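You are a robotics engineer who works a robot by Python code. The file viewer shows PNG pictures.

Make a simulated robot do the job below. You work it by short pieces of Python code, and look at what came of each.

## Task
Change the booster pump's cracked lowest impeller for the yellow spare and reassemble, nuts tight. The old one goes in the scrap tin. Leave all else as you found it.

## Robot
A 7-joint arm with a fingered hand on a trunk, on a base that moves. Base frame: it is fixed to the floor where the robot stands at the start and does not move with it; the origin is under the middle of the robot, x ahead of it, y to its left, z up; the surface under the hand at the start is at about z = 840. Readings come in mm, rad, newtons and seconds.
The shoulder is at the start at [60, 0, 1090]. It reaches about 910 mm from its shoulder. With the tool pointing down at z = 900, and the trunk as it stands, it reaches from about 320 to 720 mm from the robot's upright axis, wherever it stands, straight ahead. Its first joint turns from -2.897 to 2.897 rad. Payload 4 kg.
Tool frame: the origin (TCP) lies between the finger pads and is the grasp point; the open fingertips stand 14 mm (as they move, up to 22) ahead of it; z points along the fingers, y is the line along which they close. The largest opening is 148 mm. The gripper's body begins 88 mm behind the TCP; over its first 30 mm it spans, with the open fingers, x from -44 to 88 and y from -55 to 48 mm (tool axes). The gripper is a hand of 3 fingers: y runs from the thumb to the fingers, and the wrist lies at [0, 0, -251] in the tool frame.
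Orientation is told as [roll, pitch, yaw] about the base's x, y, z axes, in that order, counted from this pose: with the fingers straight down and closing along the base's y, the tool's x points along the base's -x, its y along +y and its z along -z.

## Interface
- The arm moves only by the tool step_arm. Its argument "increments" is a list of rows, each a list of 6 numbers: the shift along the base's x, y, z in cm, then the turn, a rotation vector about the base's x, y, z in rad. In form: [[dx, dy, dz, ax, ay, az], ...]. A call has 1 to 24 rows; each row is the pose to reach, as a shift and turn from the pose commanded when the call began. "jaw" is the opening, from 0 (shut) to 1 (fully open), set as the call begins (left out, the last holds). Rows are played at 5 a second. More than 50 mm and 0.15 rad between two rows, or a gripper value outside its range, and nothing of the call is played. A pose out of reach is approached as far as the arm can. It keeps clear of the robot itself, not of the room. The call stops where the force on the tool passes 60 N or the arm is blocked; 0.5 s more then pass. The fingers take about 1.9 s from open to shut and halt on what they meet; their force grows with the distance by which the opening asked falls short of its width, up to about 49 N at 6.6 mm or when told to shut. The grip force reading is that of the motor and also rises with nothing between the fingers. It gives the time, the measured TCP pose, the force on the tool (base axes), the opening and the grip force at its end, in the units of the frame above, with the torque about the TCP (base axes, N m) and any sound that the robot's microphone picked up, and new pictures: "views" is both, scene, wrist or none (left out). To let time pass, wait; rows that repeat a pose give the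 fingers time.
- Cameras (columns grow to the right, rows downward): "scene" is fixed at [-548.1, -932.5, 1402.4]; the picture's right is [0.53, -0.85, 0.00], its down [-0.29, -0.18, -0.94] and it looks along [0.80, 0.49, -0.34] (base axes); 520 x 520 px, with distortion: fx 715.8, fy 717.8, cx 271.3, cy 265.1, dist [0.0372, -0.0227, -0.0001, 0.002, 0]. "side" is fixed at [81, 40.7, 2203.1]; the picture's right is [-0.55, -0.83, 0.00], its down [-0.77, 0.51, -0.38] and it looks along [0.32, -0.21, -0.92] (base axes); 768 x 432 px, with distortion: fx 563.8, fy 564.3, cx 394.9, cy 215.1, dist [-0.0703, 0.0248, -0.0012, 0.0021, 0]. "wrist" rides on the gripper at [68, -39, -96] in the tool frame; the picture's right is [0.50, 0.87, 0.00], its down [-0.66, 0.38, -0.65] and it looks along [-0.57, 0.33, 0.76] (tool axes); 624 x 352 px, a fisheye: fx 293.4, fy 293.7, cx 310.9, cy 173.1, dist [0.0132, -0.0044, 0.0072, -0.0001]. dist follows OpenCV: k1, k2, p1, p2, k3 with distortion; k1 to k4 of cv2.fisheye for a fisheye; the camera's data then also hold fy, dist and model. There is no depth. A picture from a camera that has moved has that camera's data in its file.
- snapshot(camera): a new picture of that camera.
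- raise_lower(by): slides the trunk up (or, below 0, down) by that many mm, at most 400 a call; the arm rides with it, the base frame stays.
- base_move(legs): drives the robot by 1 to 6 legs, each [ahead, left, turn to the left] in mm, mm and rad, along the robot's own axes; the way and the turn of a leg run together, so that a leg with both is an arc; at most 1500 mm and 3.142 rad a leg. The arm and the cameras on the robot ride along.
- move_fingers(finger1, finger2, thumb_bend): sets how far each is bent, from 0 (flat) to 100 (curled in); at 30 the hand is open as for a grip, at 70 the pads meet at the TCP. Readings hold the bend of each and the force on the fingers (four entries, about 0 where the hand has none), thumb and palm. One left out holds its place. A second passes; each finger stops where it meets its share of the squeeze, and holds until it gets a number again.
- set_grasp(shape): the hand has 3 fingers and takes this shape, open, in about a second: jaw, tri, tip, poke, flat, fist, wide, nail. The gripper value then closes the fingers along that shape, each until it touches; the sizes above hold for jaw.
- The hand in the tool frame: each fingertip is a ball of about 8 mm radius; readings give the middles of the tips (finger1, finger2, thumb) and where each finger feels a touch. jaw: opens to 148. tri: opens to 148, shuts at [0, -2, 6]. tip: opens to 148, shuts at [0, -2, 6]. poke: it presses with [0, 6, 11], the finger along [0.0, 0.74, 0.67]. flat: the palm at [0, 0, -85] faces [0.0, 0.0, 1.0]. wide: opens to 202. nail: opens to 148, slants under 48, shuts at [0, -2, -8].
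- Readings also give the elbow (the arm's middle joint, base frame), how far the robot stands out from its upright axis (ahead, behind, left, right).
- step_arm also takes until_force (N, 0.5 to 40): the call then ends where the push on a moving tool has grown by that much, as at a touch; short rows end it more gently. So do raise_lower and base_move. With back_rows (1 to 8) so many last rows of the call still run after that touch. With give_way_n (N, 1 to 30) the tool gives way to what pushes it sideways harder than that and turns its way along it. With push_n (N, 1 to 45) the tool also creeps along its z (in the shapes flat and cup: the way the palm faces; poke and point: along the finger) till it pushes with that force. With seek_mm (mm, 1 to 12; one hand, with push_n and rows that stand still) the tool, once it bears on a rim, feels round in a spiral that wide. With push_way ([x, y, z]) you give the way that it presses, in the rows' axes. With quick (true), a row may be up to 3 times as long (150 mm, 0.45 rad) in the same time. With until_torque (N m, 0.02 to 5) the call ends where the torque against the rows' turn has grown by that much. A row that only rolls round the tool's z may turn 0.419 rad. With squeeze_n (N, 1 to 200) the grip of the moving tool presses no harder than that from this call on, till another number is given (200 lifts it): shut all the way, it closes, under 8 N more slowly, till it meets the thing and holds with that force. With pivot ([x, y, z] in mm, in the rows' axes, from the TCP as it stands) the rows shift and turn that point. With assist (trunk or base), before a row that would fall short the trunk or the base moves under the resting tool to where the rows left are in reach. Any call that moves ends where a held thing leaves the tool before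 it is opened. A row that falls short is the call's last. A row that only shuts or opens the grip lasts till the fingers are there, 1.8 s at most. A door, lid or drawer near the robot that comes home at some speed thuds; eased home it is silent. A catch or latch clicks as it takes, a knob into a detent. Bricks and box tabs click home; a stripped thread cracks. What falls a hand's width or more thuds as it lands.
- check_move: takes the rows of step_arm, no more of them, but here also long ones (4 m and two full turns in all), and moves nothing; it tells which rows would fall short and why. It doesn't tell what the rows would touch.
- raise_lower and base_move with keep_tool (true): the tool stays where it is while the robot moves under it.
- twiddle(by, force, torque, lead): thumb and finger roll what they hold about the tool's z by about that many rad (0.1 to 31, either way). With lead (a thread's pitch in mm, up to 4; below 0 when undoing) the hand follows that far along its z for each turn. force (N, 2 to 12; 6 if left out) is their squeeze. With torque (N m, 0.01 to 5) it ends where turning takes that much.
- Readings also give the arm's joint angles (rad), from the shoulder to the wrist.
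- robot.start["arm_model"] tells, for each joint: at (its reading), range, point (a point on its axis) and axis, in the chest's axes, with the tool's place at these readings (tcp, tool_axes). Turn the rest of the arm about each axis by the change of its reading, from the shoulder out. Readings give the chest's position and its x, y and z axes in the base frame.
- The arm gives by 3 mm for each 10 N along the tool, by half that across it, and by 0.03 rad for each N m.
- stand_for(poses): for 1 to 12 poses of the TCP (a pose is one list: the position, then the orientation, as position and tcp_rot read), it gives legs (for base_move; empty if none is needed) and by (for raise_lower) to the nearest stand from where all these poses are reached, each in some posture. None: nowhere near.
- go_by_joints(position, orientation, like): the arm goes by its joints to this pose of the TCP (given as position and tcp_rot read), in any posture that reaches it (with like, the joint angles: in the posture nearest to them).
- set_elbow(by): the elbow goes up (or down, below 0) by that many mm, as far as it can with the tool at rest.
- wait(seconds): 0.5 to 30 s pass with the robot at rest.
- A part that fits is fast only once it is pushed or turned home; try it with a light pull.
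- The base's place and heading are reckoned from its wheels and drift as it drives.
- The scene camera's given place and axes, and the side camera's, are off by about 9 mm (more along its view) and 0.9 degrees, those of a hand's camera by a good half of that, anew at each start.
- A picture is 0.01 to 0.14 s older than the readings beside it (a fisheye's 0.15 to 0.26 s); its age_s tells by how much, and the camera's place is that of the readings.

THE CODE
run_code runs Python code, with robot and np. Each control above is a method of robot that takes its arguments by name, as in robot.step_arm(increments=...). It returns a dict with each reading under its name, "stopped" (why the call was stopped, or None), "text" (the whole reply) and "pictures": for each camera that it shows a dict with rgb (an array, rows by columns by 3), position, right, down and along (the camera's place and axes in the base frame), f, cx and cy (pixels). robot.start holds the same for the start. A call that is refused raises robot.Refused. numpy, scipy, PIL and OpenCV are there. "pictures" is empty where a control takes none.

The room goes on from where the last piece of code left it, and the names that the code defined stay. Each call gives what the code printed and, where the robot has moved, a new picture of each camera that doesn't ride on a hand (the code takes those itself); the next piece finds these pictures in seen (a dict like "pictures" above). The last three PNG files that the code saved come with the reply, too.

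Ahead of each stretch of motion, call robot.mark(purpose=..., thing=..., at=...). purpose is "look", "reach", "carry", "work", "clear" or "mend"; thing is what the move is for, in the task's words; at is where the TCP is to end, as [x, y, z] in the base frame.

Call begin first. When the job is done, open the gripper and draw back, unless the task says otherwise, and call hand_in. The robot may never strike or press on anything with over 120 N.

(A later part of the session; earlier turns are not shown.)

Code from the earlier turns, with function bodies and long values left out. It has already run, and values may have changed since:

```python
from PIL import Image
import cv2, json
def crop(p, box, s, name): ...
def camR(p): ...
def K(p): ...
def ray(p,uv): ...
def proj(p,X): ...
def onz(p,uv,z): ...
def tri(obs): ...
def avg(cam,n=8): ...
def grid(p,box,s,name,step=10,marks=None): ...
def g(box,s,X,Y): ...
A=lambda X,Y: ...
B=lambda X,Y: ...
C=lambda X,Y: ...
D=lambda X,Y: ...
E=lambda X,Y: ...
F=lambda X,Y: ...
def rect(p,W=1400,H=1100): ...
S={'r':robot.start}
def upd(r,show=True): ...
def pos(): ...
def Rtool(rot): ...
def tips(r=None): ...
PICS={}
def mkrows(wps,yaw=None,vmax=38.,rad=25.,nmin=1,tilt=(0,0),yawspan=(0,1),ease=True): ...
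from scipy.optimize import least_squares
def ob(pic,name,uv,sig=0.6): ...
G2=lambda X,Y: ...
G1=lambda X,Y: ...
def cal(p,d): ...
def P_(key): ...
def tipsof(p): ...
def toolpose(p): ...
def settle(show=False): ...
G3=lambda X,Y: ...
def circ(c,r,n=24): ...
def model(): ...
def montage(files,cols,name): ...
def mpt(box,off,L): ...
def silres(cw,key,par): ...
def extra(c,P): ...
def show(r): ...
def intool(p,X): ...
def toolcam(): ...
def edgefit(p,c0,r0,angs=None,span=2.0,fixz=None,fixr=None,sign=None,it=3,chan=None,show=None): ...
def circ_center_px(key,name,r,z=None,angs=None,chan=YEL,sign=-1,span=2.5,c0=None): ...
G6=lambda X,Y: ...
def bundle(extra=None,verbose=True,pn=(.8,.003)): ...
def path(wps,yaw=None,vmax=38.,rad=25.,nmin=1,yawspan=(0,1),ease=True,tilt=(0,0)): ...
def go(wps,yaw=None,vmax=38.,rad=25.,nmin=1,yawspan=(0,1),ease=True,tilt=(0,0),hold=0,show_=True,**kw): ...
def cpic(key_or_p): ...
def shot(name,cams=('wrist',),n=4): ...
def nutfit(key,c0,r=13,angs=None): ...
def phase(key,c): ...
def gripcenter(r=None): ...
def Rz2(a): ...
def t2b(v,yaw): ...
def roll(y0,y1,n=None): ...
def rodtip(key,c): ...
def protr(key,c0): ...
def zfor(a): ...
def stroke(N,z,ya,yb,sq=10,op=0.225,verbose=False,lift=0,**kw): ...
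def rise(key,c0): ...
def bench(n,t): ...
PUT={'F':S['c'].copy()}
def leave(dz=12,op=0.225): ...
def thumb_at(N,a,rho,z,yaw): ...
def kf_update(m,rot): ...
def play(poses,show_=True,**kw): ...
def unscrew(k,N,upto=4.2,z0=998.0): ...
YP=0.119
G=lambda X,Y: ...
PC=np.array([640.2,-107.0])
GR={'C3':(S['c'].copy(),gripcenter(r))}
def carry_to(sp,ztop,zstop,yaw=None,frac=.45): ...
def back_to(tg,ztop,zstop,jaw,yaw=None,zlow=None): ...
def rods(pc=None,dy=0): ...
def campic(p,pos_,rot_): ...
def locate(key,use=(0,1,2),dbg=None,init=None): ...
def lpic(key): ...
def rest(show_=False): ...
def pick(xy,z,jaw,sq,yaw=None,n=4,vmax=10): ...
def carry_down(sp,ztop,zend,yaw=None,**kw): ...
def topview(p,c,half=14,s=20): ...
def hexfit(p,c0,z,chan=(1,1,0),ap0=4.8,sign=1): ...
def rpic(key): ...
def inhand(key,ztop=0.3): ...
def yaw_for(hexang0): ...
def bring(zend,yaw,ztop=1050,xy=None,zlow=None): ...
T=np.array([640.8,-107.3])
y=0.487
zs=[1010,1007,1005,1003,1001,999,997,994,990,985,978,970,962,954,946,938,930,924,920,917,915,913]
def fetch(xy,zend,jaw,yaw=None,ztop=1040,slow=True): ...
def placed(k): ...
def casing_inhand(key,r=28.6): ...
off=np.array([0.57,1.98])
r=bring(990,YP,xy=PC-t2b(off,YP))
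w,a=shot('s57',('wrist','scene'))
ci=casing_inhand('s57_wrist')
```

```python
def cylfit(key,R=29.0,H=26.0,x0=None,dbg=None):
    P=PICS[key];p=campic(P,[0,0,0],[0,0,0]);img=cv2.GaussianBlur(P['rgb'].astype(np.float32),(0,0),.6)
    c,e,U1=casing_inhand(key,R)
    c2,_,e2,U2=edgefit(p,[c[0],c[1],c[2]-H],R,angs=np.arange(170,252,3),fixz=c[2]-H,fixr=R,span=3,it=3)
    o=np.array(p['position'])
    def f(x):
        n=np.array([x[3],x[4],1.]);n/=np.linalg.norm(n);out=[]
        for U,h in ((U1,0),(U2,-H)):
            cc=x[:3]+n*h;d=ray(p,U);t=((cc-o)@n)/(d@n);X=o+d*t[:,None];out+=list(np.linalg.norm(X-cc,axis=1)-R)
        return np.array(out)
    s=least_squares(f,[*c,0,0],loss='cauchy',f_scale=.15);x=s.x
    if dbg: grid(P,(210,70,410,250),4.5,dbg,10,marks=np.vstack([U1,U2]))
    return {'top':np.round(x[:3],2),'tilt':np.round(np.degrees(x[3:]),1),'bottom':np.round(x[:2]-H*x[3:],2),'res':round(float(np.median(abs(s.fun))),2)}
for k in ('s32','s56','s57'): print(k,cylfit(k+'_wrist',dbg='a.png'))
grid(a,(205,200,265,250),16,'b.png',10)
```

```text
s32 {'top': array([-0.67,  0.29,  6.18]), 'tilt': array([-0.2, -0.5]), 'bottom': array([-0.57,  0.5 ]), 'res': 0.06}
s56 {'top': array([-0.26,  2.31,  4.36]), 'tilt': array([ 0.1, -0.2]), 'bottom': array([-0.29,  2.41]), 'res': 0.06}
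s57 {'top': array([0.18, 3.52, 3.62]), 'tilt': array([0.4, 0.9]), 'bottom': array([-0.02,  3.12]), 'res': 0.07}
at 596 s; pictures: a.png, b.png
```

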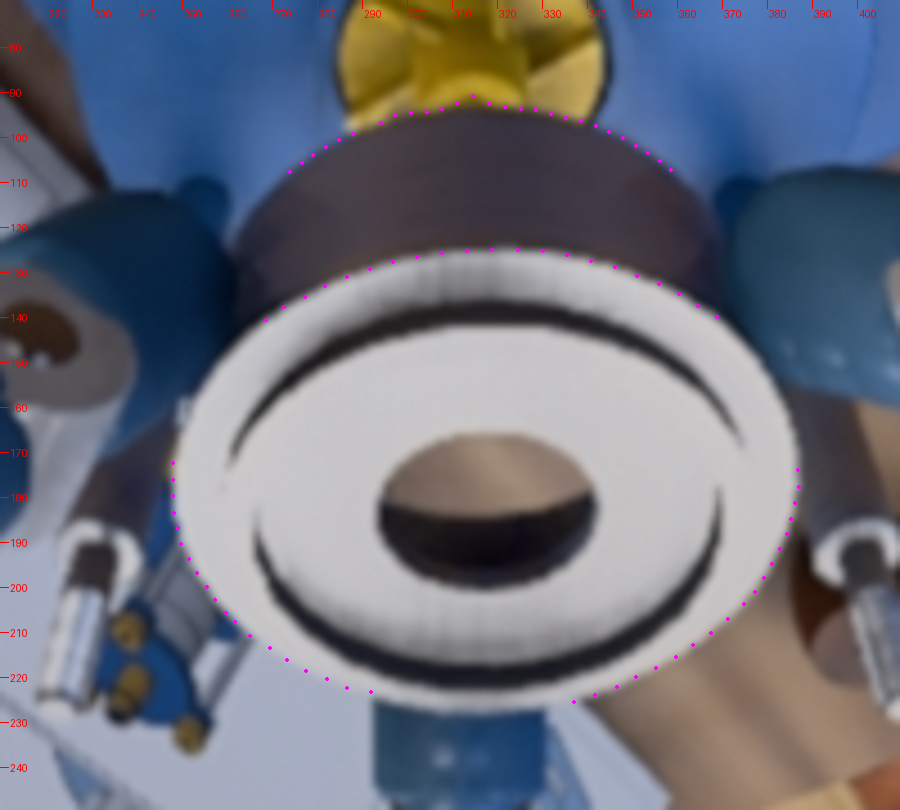

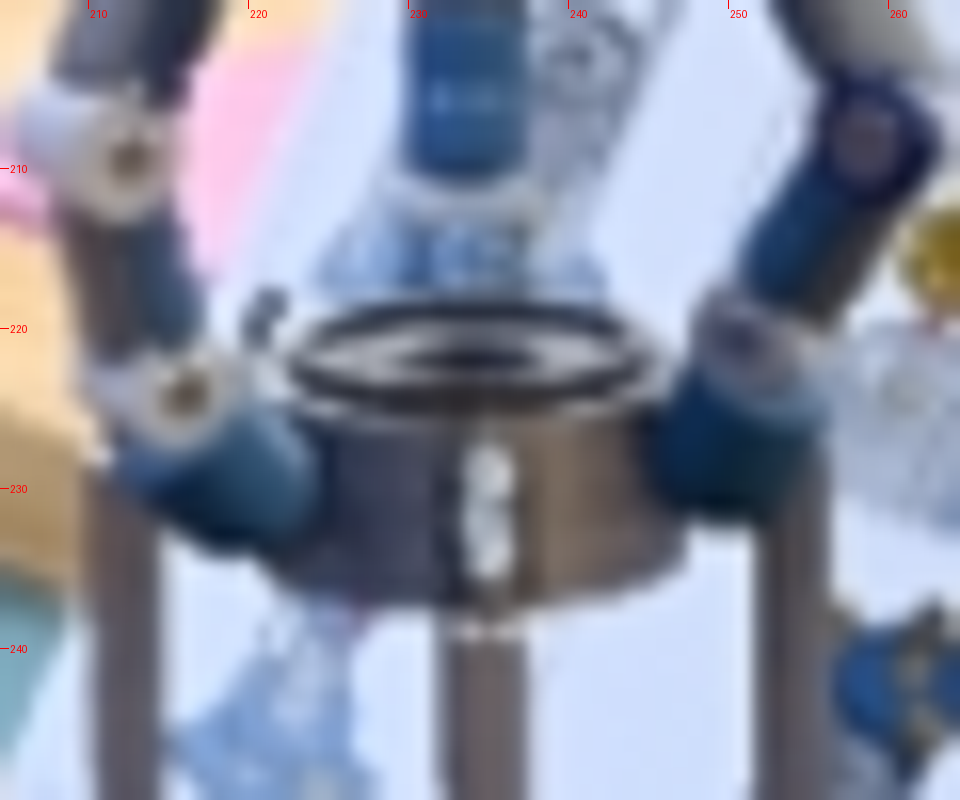

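```python
def rb(v,yaw): return Rz2(yaw)@np.array(v[:2])
BIAS=np.array([.45,0])
def lower(T,z0,zseat,yaw,fine=(9,6,4,2,0,-1.5,-3),f=4.5):
    n=max(1,int(np.ceil((z0-zseat-fine[0])/6)));n=min(n,24-len(fine))
    zs=list(np.linspace(z0,zseat+fine[0],n+1)[1:])+[zseat+d for d in fine[1:]]
    return play([(*T,z,yaw) for z in zs],until_force=f)
T=PC-rb([.05,3.2],YP)-BIAS
r=lower(T,S['c'][2],915,YP);show(r);print(S['c'])
rest(True);w,a=shot('s58',('wrist','scene'))
print(cylfit('s58_wrist'))
grid(w,(200,50,420,260),4,'t1.png',10);grid(a,(205,235,265,285),16,'t2.png',10);montage(['t1.png','t2.png'],2,'a.png')
grid(PICS['s46_scene'],(205,235,265,285),16,'b.png',10)
```

```text
t 600.2 pos [640.7, -110.4, 913.8] rot [-0.001, -0.004, 0.12] F [0.0, -1.3, 0.4] M [0.04, -0.02, -0.02] w 52.9 gf 8.1 stop None
{'fingertips': [[30.0, 18.7, 5.5], [-29.4, 17.7, 6.2], [0.4, -32.0, 5.6]], 'bend': [55.0, 56.0, 56.0], 'finger forces': [8.1, 8.5, 0.0, 0.1, 6.1, 0.0]}
['touch: [[26.3, 15.1, 4.7], [-24.3, 16.3, 5.9], [-0.6, -25.8, 5.3]]', "joints allow a turn about the tool's z of: [5.585, -1.745]"]
[ 640.09842629 -110.18965855  912.36194016]
t 600.7 pos [640.6, -110.2, 913.8] rot [-0.001, -0.004, 0.12] F [1.6, -1.7, 1.2] M [0.02, -0.04, -0.07] w 52.9 gf 8.2 stop None
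{'top': array([-0.6,  2.6,  4.7]), 'tilt': array([ 0.2, -0.2]), 'bottom': array([-0.68,  2.68]), 'res': 0.08}
at 601 s; pictures: scene, side, a.png, b.png
```

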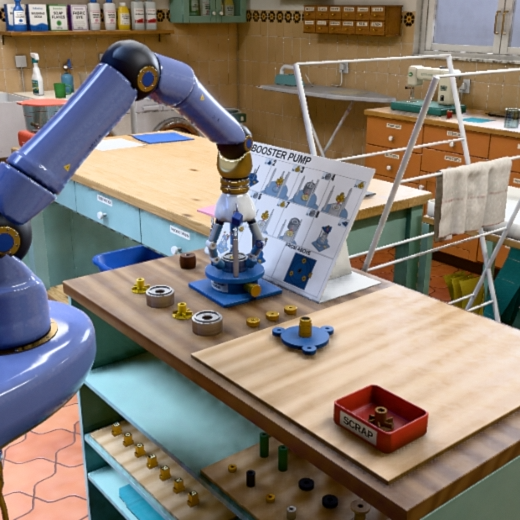

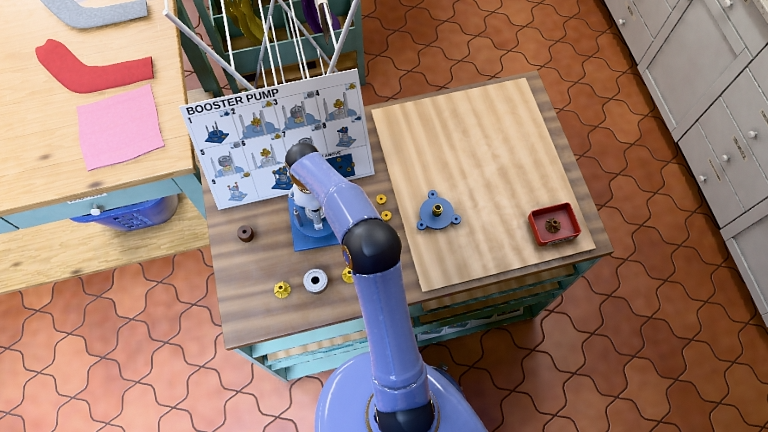

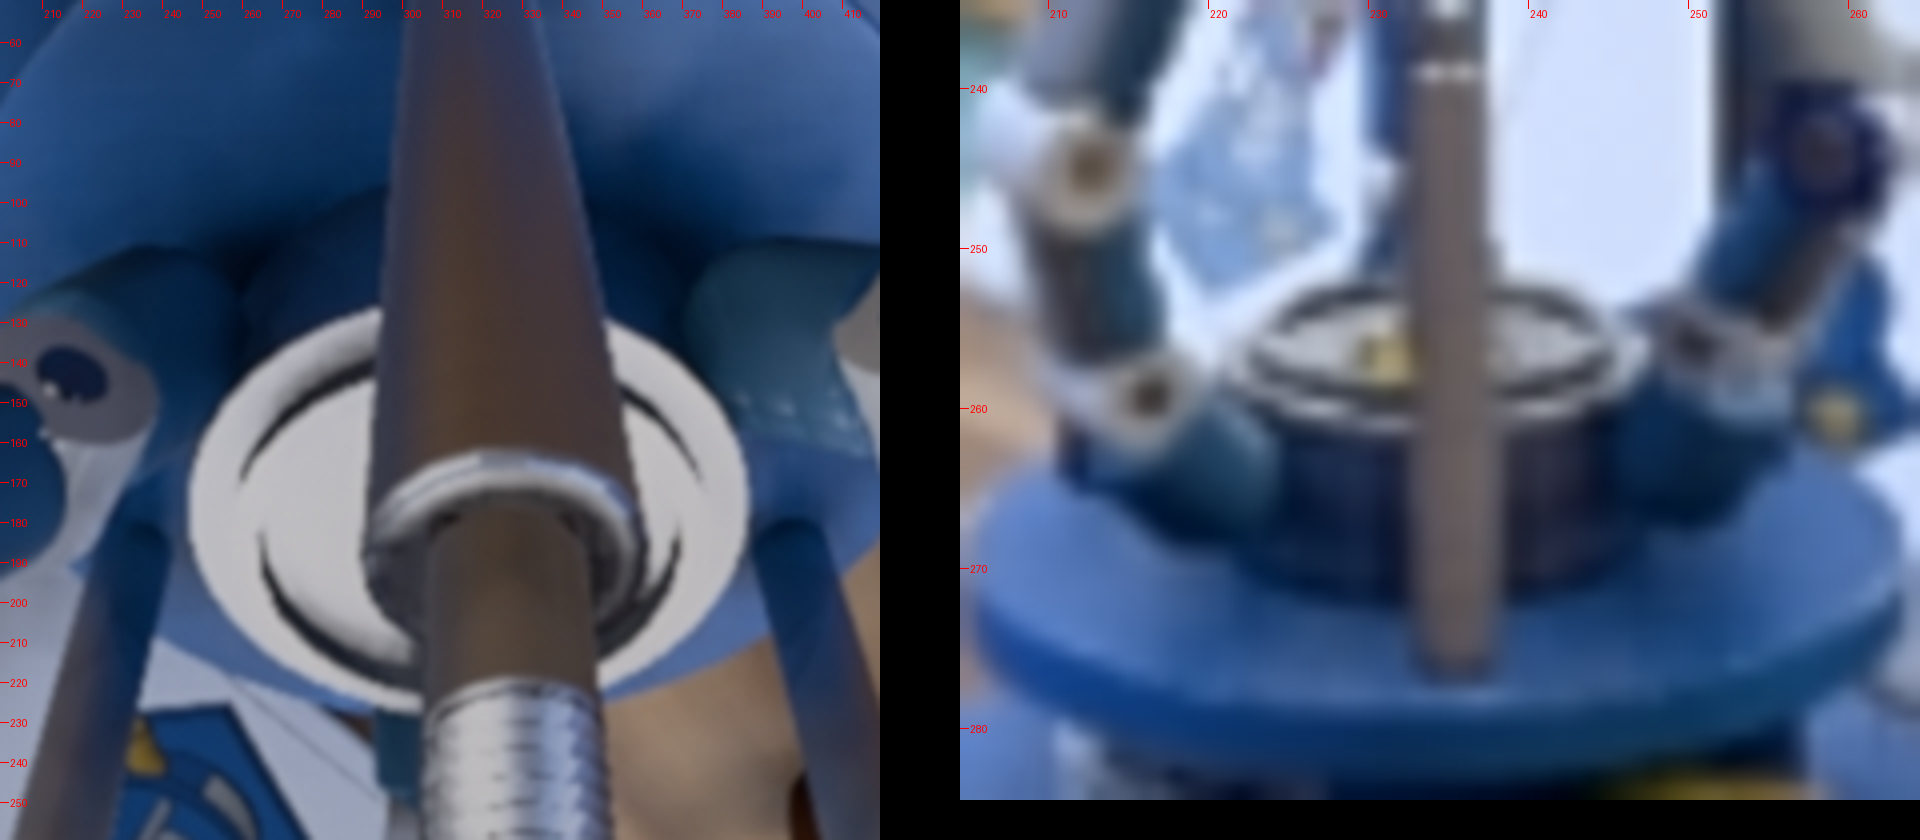

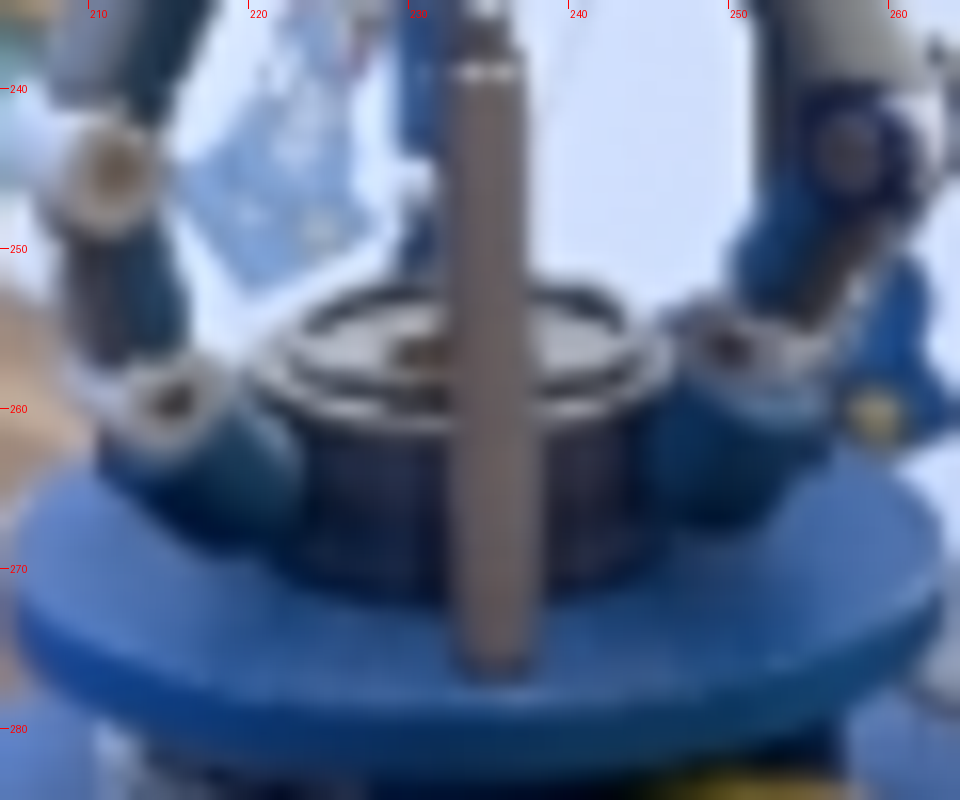

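```python
robot.mark(purpose='reach',thing='middle impeller',at=[*placed('I2'),866.5])
r=fetch(placed('I2'),890,0.48,yaw=0.51)
rest();w,a,b=shot('s59',('wrist','scene','side'))
w['m']=(0.6*w['c']+w['tcp']+np.array(S['r']['position']))/2.6;print(w['c'],w['tcp'],S['r']['position'])
p=rpic('s59_wrist');h=hexfit(p,placed('I2'),866.3);print(h)
grid(w,(230,60,400,220),5,'t1.png',10);grid(a,(205,235,265,285),16,'t2.png',10);montage(['t1.png','t2.png'],2,'a.png')
```

```text
t 605.0 pos [529.0, 63.7, 890.2] rot [0.0, 0.002, 0.508] F [0.4, 0.6, -0.6] M [-0.02, 0.03, 0.01] w 71.6 gf 0.0 stop None
[530.15982991  64.66039941 890.08814724] [529.54686139  63.58170962 891.55176805] [529.0, 63.6, 890.5]
(array([531.60043805,  66.15864927]), np.float64(35.80609807122852), np.float64(4.735837686181005), np.float64(98.21430969238281))
at 606 s; pictures: scene, side, a.png
```

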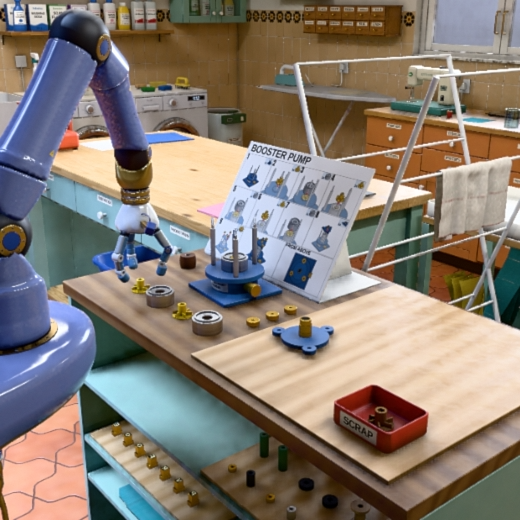

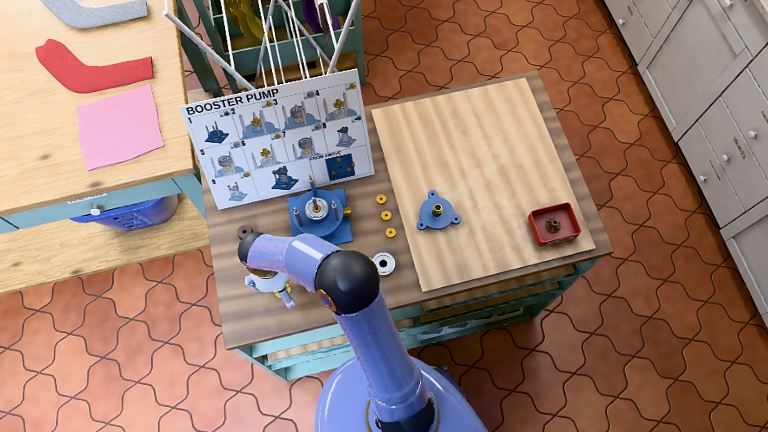

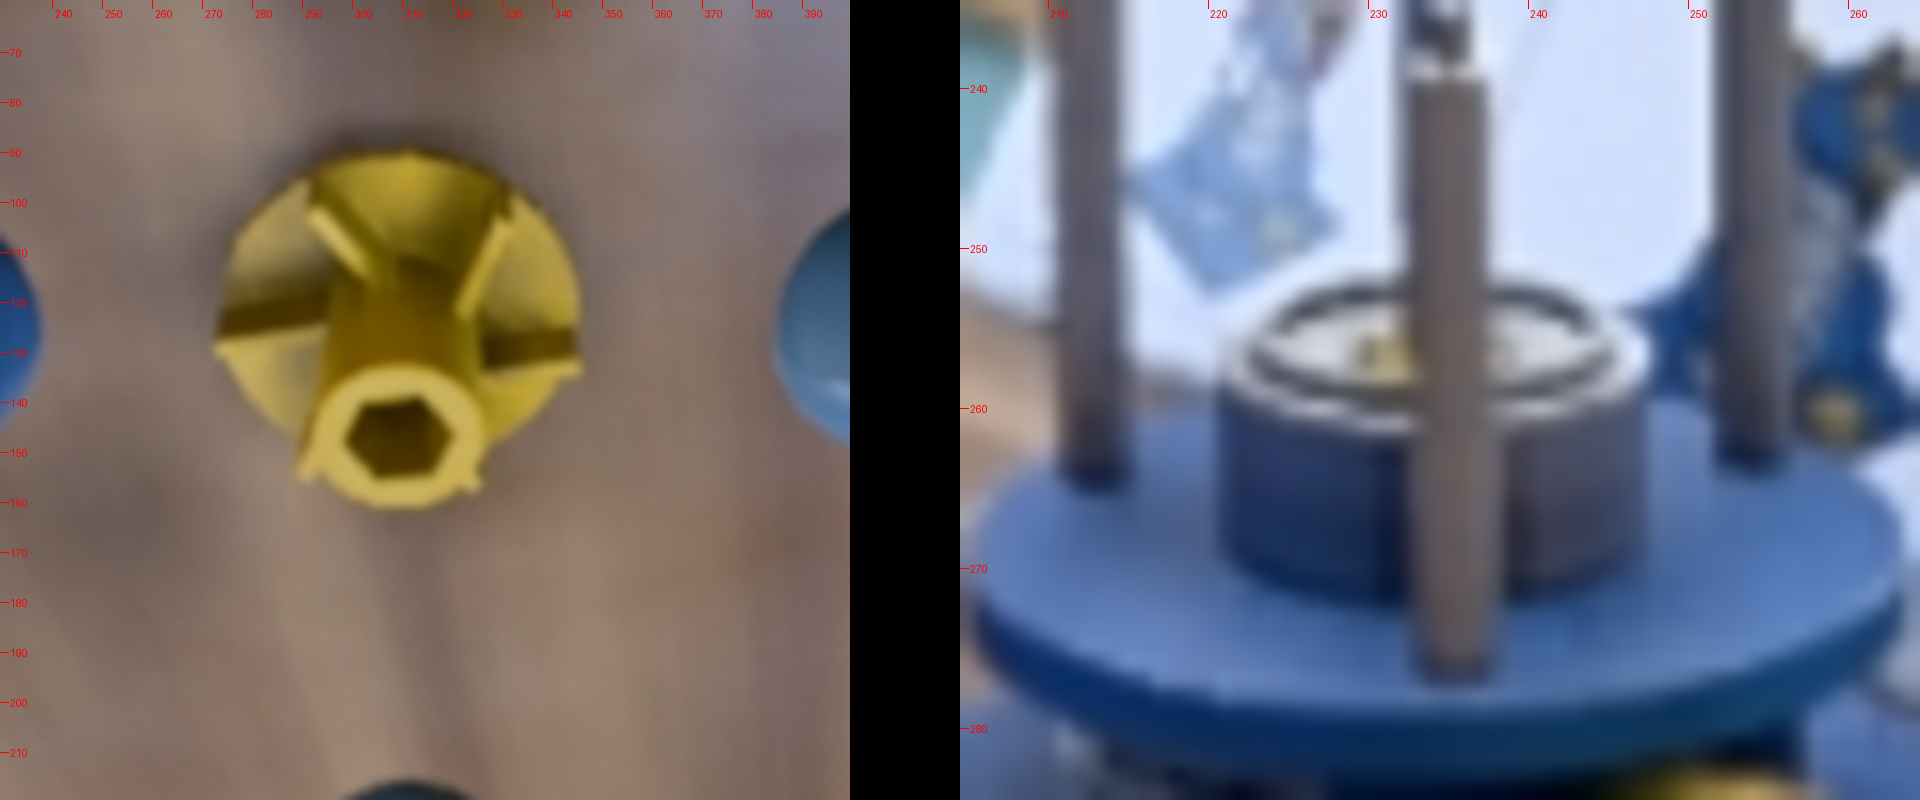

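```python
r=pick(h[0],866.3,0.18,5,yaw=0.50,n=7,vmax=8)
w=shot('s60');ih=inhand('s60_wrist');print(ih[:5])
y=yaw_for(ih[1]);print(y)
robot.mark(purpose='carry',thing='middle impeller onto the shaft',at=[*PC,943])
r=bring(1012,y,xy=PC-t2b(gripcenter(r)[0],y));print(gripcenter(r))
rest();w,a=shot('s61',('wrist','scene'))
print(locate('s61_wrist',dbg='a.png'),S['c'],w['tcp']);print(inhand('s61_wrist')[:5],gripcenter())
grid(a,(195,185,275,265),12,'b.png',10)
```

```text
t 607.0 pos [531.2, 66.0, 867.5] rot [0.0, 0.002, 0.5] F [-0.7, -0.4, 0.9] M [-0.04, -0.01, -0.02] w 28.1 gf 0.1 stop None
t 609.3 pos [531.5, 66.1, 867.0] rot [0.0, 0.002, 0.5] F [0.4, 0.6, -0.1] M [0.0, 0.0, -0.03] w 11.8 gf 4.8 stop None
[4.2, 4.2, 0.1, 0.1, 4.0, 0.0] [-0.4  0.6] 14.0
(array([-0.33,  0.91]), np.float64(3.7), np.float64(4.76), array([ -0.35,   0.36, -24.3 ]), 0.14)
0.5864306286700947
t 612.4 pos [640.1, -105.9, 1012.0] rot [0.004, -0.001, 0.584] F [-0.5, -0.5, 0.2] M [0.03, 0.03, -0.02] w 11.8 gf 4.2 stop None
(array([-0.40185585,  0.60945188]), np.float64(14.009795650919358))
(array([ 6.39751879e+02, -1.06362524e+02,  1.01087233e+03,  5.86926723e-01]), 0.11) [ 640.1996843  -107.64381115 1012.03410499] [ 639.41434064 -106.1483199  1011.55375225]
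(array([-0.31,  0.68]), np.float64(2.4), np.float64(4.84), array([ -0.33,   0.43, -24.3 ]), 0.09) (array([-0.25612332,  0.69382334]), np.float64(14.095933179710377))
at 613 s; pictures: scene, side, a.png, b.png
```

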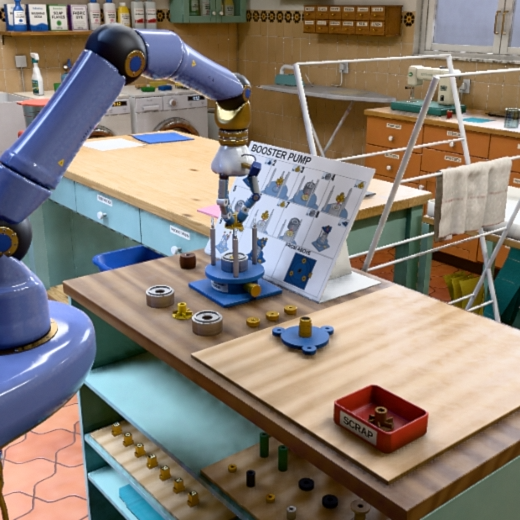

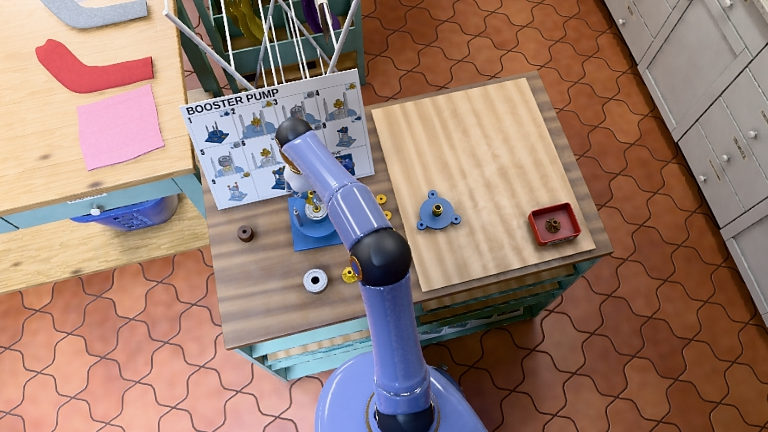

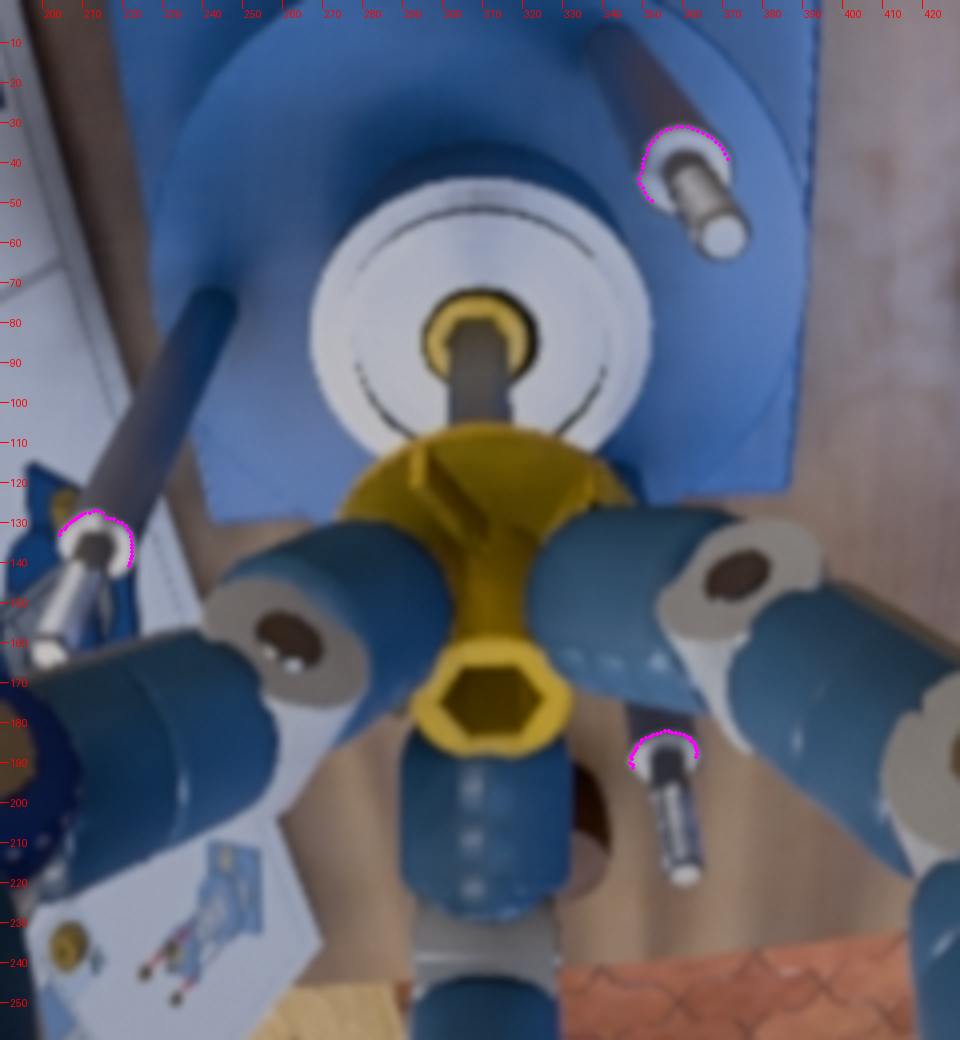

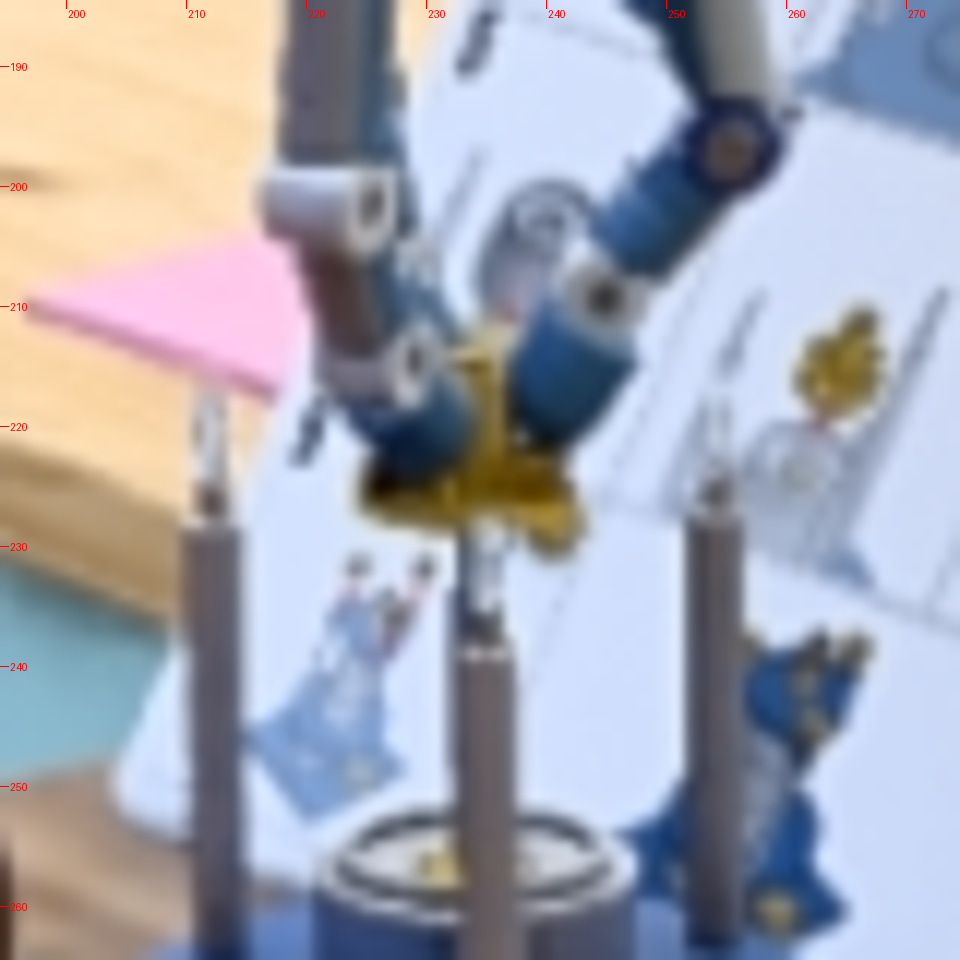

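```python
T=np.array([640.6,-107.7]);y=0.603
zs=[1010,1008,1006,1004,1002,1000,997,994,990,984,977,970,963,956,951,948,946,944,942,940.5]
r=play([(*T,z,y) for z in zs],until_force=5);show(r);print(S['c'])
w,a=shot('s62',('wrist','scene'))
grid(w,(200,50,420,260),4,'t1.png',10);grid(a,(195,205,275,290),10,'t2.png',10);montage(['t1.png','t2.png'],2,'a.png')
```

```text
t 618.0 pos [641.3, -107.5, 943.2] rot [0.001, -0.001, 0.606] F [-0.5, 0.1, 1.2] M [0.0, 0.01, -0.01] w 12.9 gf 5.4 stop stopped in row 20: the force on the tool changed by as much as was asked; the commanded pose now lies on the row's line, as far along as the tool got
{'fingertips': [[13.3, 6.6, 4.9], [-10.9, 7.1, 4.3], [0.0, -13.0, 4.9]], 'bend': [67.0, 67.0, 67.0], 'finger forces': [4.8, 4.9, 0.0, 0.1, 4.7, 0.1]}
['touch: [[7.5, 4.5, 5.1], [-6.9, 4.1, 5.5], [-0.2, -7.1, 5.2]]', "joints allow a turn about the tool's z of: [5.934, -1.222]", "stopped in row 20: the force on the tool changed by as much as was asked; the commanded pose now lies on the row's line, as far along as the tool got"]
[ 640.6        -107.7         943.17948718]
at 618 s; pictures: scene, side, a.png
```

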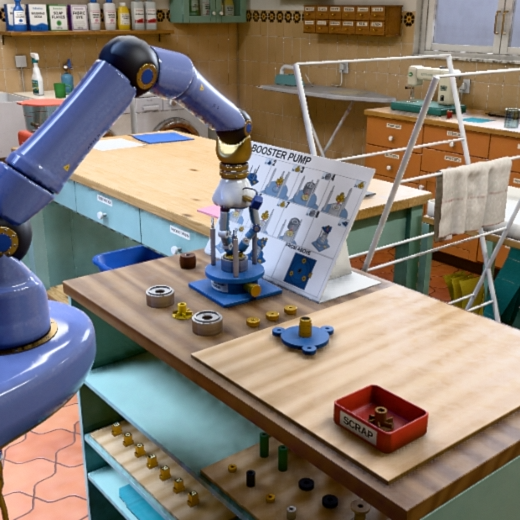

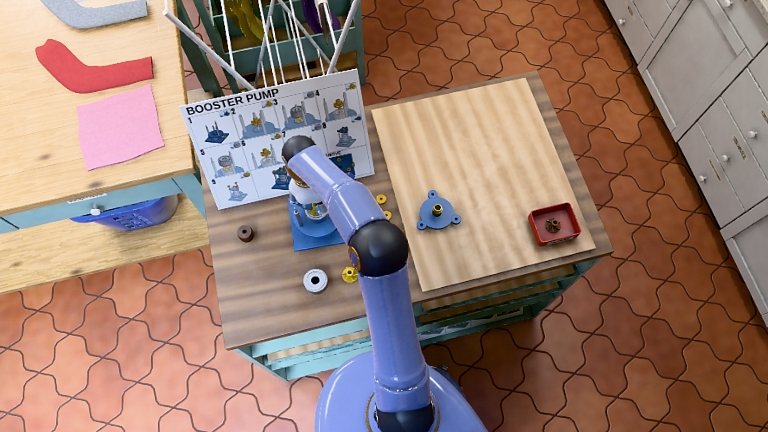

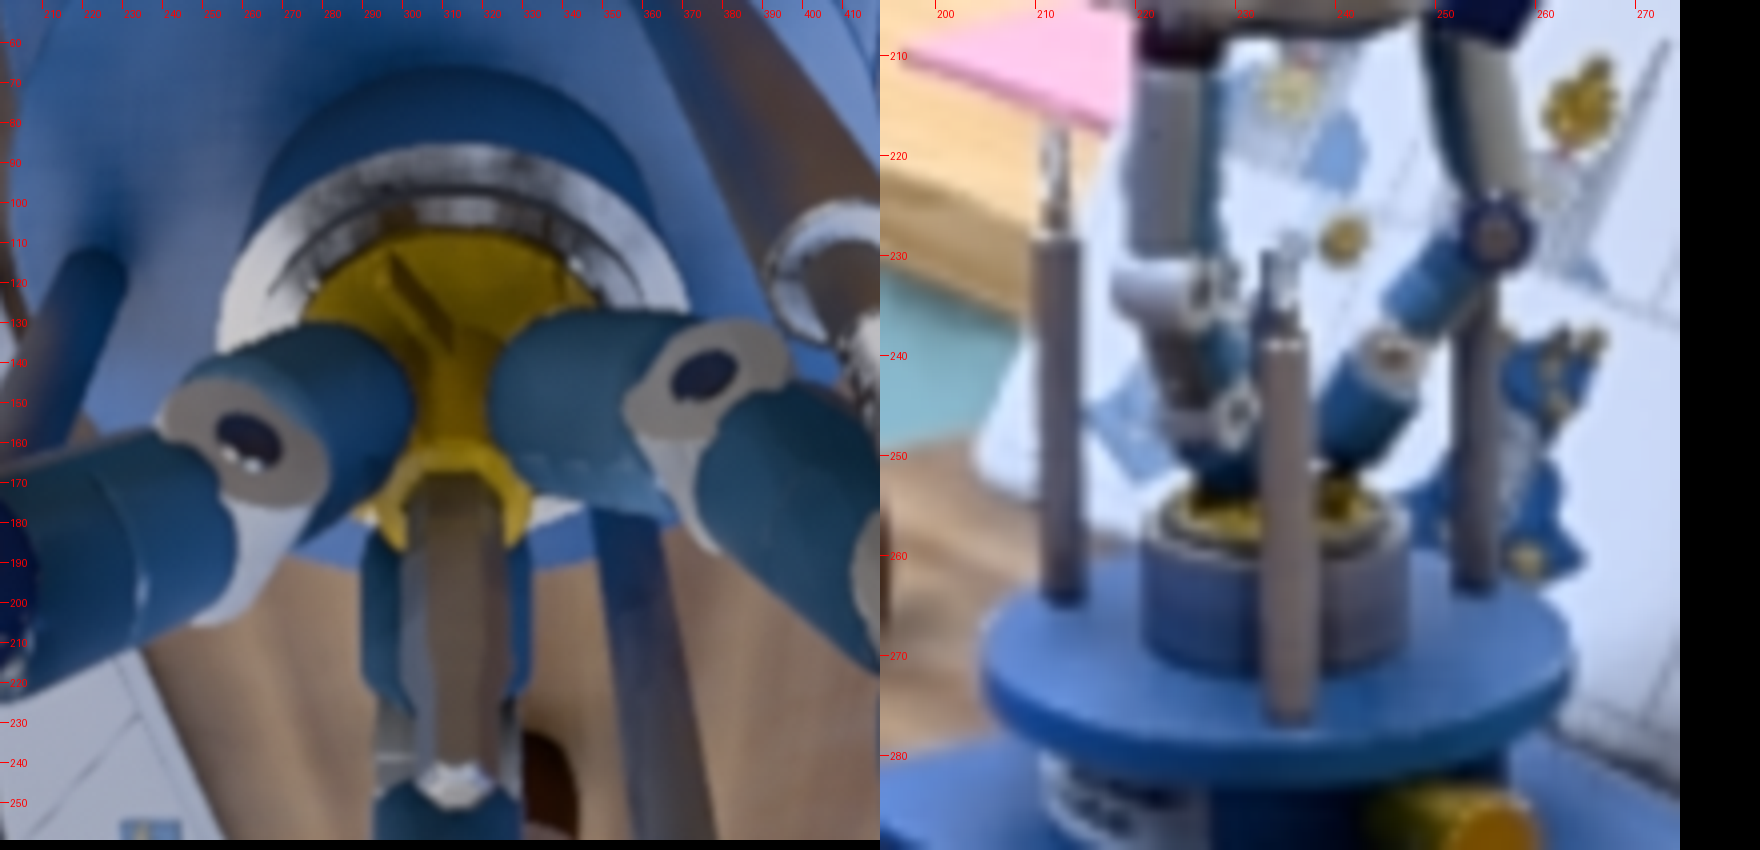

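```python
import inspect
xy=placed('C2');print(xy)
robot.mark(purpose='reach',thing='middle casing',at=[*xy,860.5])
r=fetch(xy,860.5,0.49)
if r['stopped'] is None:
    r=play([(*S['c'],YP)]*4,jaw=0,squeeze_n=8);print(r['finger forces'],gripcenter(r))
w,s=shot('s63',('wrist','scene'))
print(cylfit('s63_wrist',dbg='a.png'))
grid(s,(230,190,400,360),4,'b.png',20)
```

```text
[501.16491535 -14.81312143]
t 622.6 pos [499.6, -15.0, 858.8] rot [0.004, 0.004, 0.127] F [-0.5, 0.3, -0.6] M [-0.01, 0.0, 0.02] w 72.2 gf 0.0 stop None
t 624.4 pos [499.9, -15.0, 859.3] rot [0.004, 0.004, 0.127] F [1.2, -0.8, -0.7] M [-0.01, -0.01, -0.01] w 53.6 gf 7.5 stop None
[6.3, 6.0, 0.1, 0.1, 6.5, 0.0] (array([0.0067727 , 0.71012057]), np.float64(34.2102871976055))
{'top': array([0.37, 1.16, 7.26]), 'tilt': array([-0.3, -0.1]), 'bottom': array([0.48, 1.21]), 'res': 0.07}
at 624 s; pictures: scene, side, a.png, b.png
```

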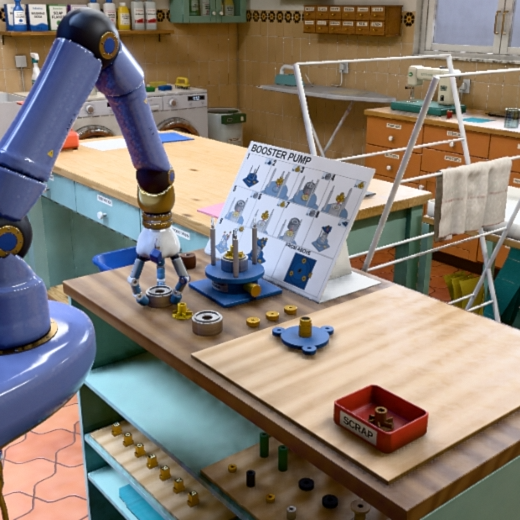

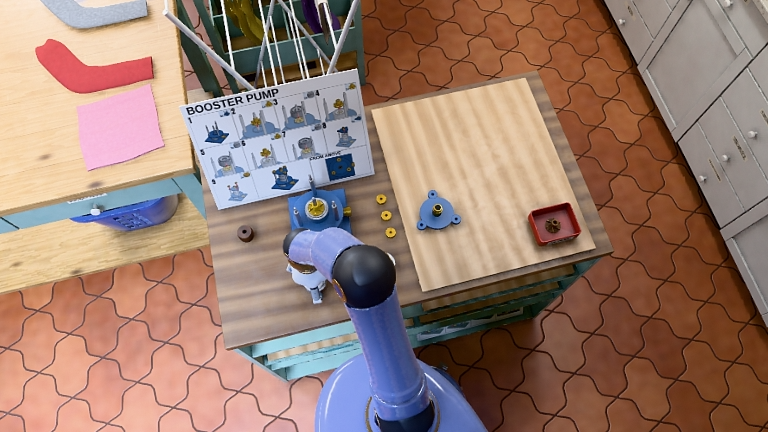

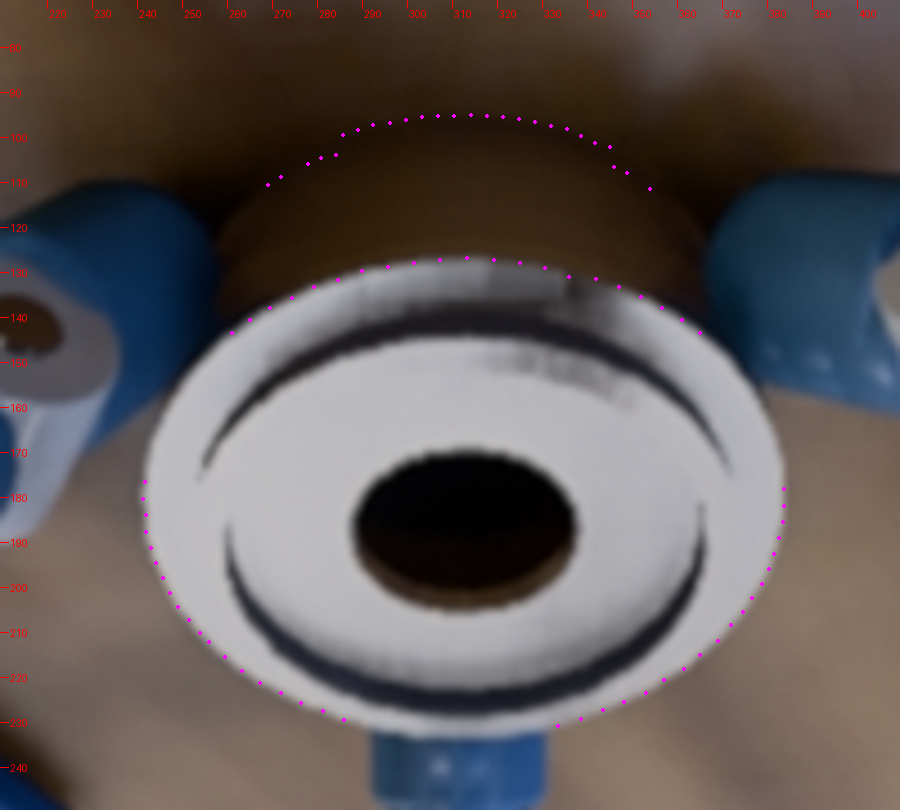

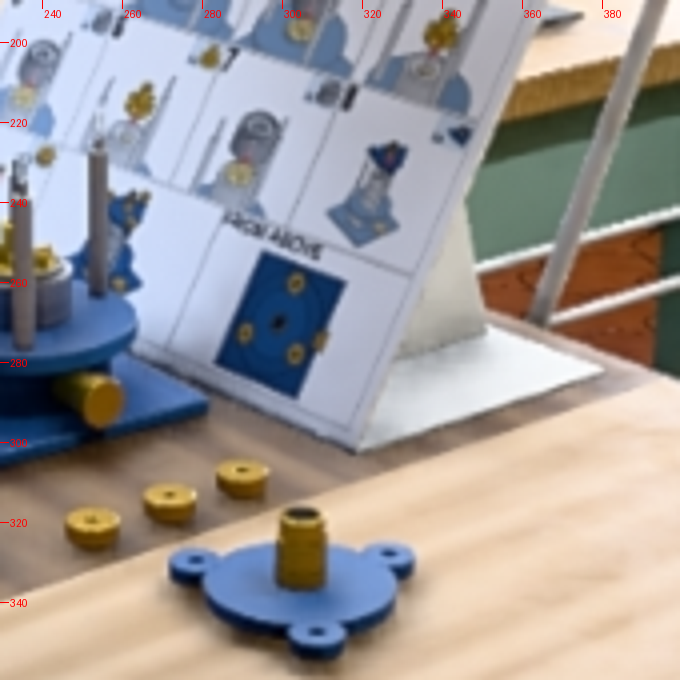

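```python
off=np.array([0.48,1.21])
xy=PC-rb(off,YP)
robot.mark(purpose='carry',thing='middle casing',at=[*xy,938])
r=bring(1008,YP,xy=xy)
rest(True)
w,s=shot('s64',('wrist','scene'))
print(S['c'],w['tcp'],locate('s64_wrist',dbg='a.png'),cylfit('s64_wrist'))
Image.fromarray(PICS['s0_side']['rgb']).save('b.png')
```

```text
t 627.2 pos [641.0, -109.1, 1008.0] rot [0.002, 0.0, 0.119] F [-0.4, 0.1, -2.1] M [0.0, 0.0, -0.01] w 53.0 gf 8.0 stop None
t 627.7 pos [641.5, -109.4, 1009.3] rot [0.002, 0.0, 0.119] F [-0.3, 0.0, -2.1] M [-0.01, -0.02, -0.01] w 53.0 gf 7.8 stop None
[ 639.94342739 -108.31319376 1008.26065391] [ 641.05024031 -109.31046151 1009.01914559] (array([ 6.41524546e+02, -1.08762441e+02,  1.00736813e+03,  1.18188763e-01]), 0.17) {'top': array([0.59, 1.07, 6.95]), 'tilt': array([-0.8, -0. ]), 'bottom': array([0.94, 1.07]), 'res': 0.09}
at 628 s; pictures: scene, side, a.png, b.png
```

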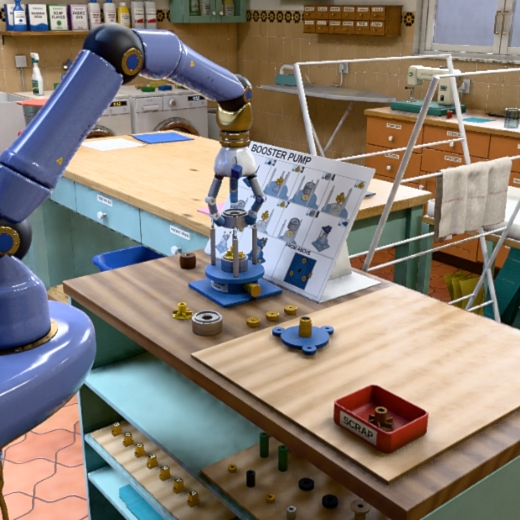

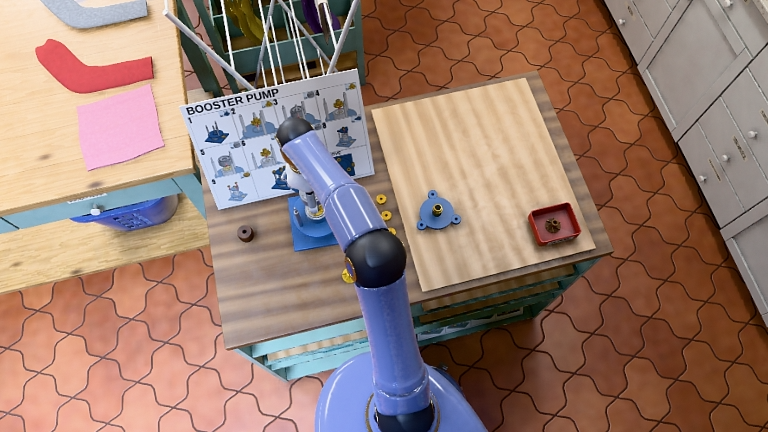

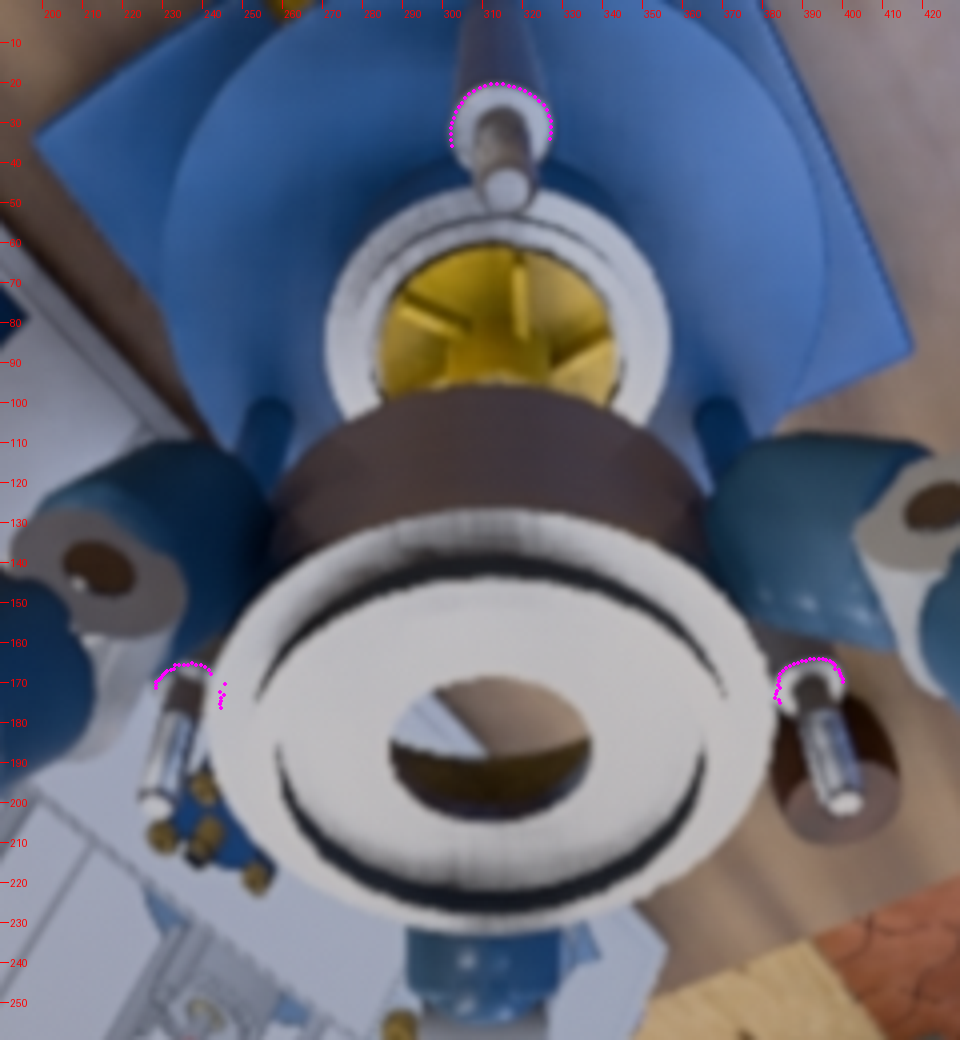

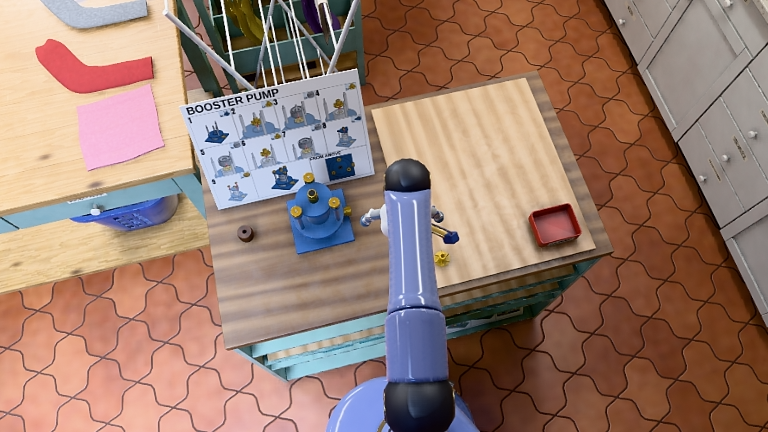

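```python
T=PC-rb([0.85,1.1],YP)-BIAS
print(T)
r=lower(T,S['c'][2],937.8,YP)
rest(True)
w,s=shot('s65',('wrist','scene'))
print(S['c'],w['tcp'],cylfit('s65_wrist'))
grid(s,(195,195,285,305),6,'a.png',10);grid(PICS['s41_scene'],(195,195,285,305),6,'b.png',10);montage(['a.png','b.png'],2,'m.png')
grid(w,(190,0,430,260),3,'w.png',20)
print(PICS['s40_wrist']['c'],PICS['s41_wrist']['c'])
```

```text
[ 639.0366026  -108.19313207]
t 632.3 pos [638.9, -107.6, 937.5] rot [0.0, 0.0, 0.119] F [-0.7, -0.9, -0.3] M [-0.03, 0.02, -0.01] w 53.8 gf 8.1 stop stopped in row 17: the force on the tool changed by as much as was asked; the commanded pose now lies on the row's line, as far along as the tool got
t 632.8 pos [639.0, -107.6, 937.5] rot [0.0, 0.0, 0.119] F [-0.4, -0.4, -0.7] M [-0.02, -0.01, -0.01] w 53.8 gf 7.9 stop None
[ 639.03558779 -108.17668747  937.49615385] [ 638.63494301 -107.59756721  936.93248022] {'top': array([0.46, 0.67, 7.48]), 'tilt': array([ 0.2, -0.2]), 'bottom': array([0.38, 0.75]), 'res': 0.1}
[ 639.70609357 -107.41828071  938.88784961] [ 639.72719792 -107.41468334  968.91377721]
at 633 s; pictures: scene, side, m.png, w.png
```

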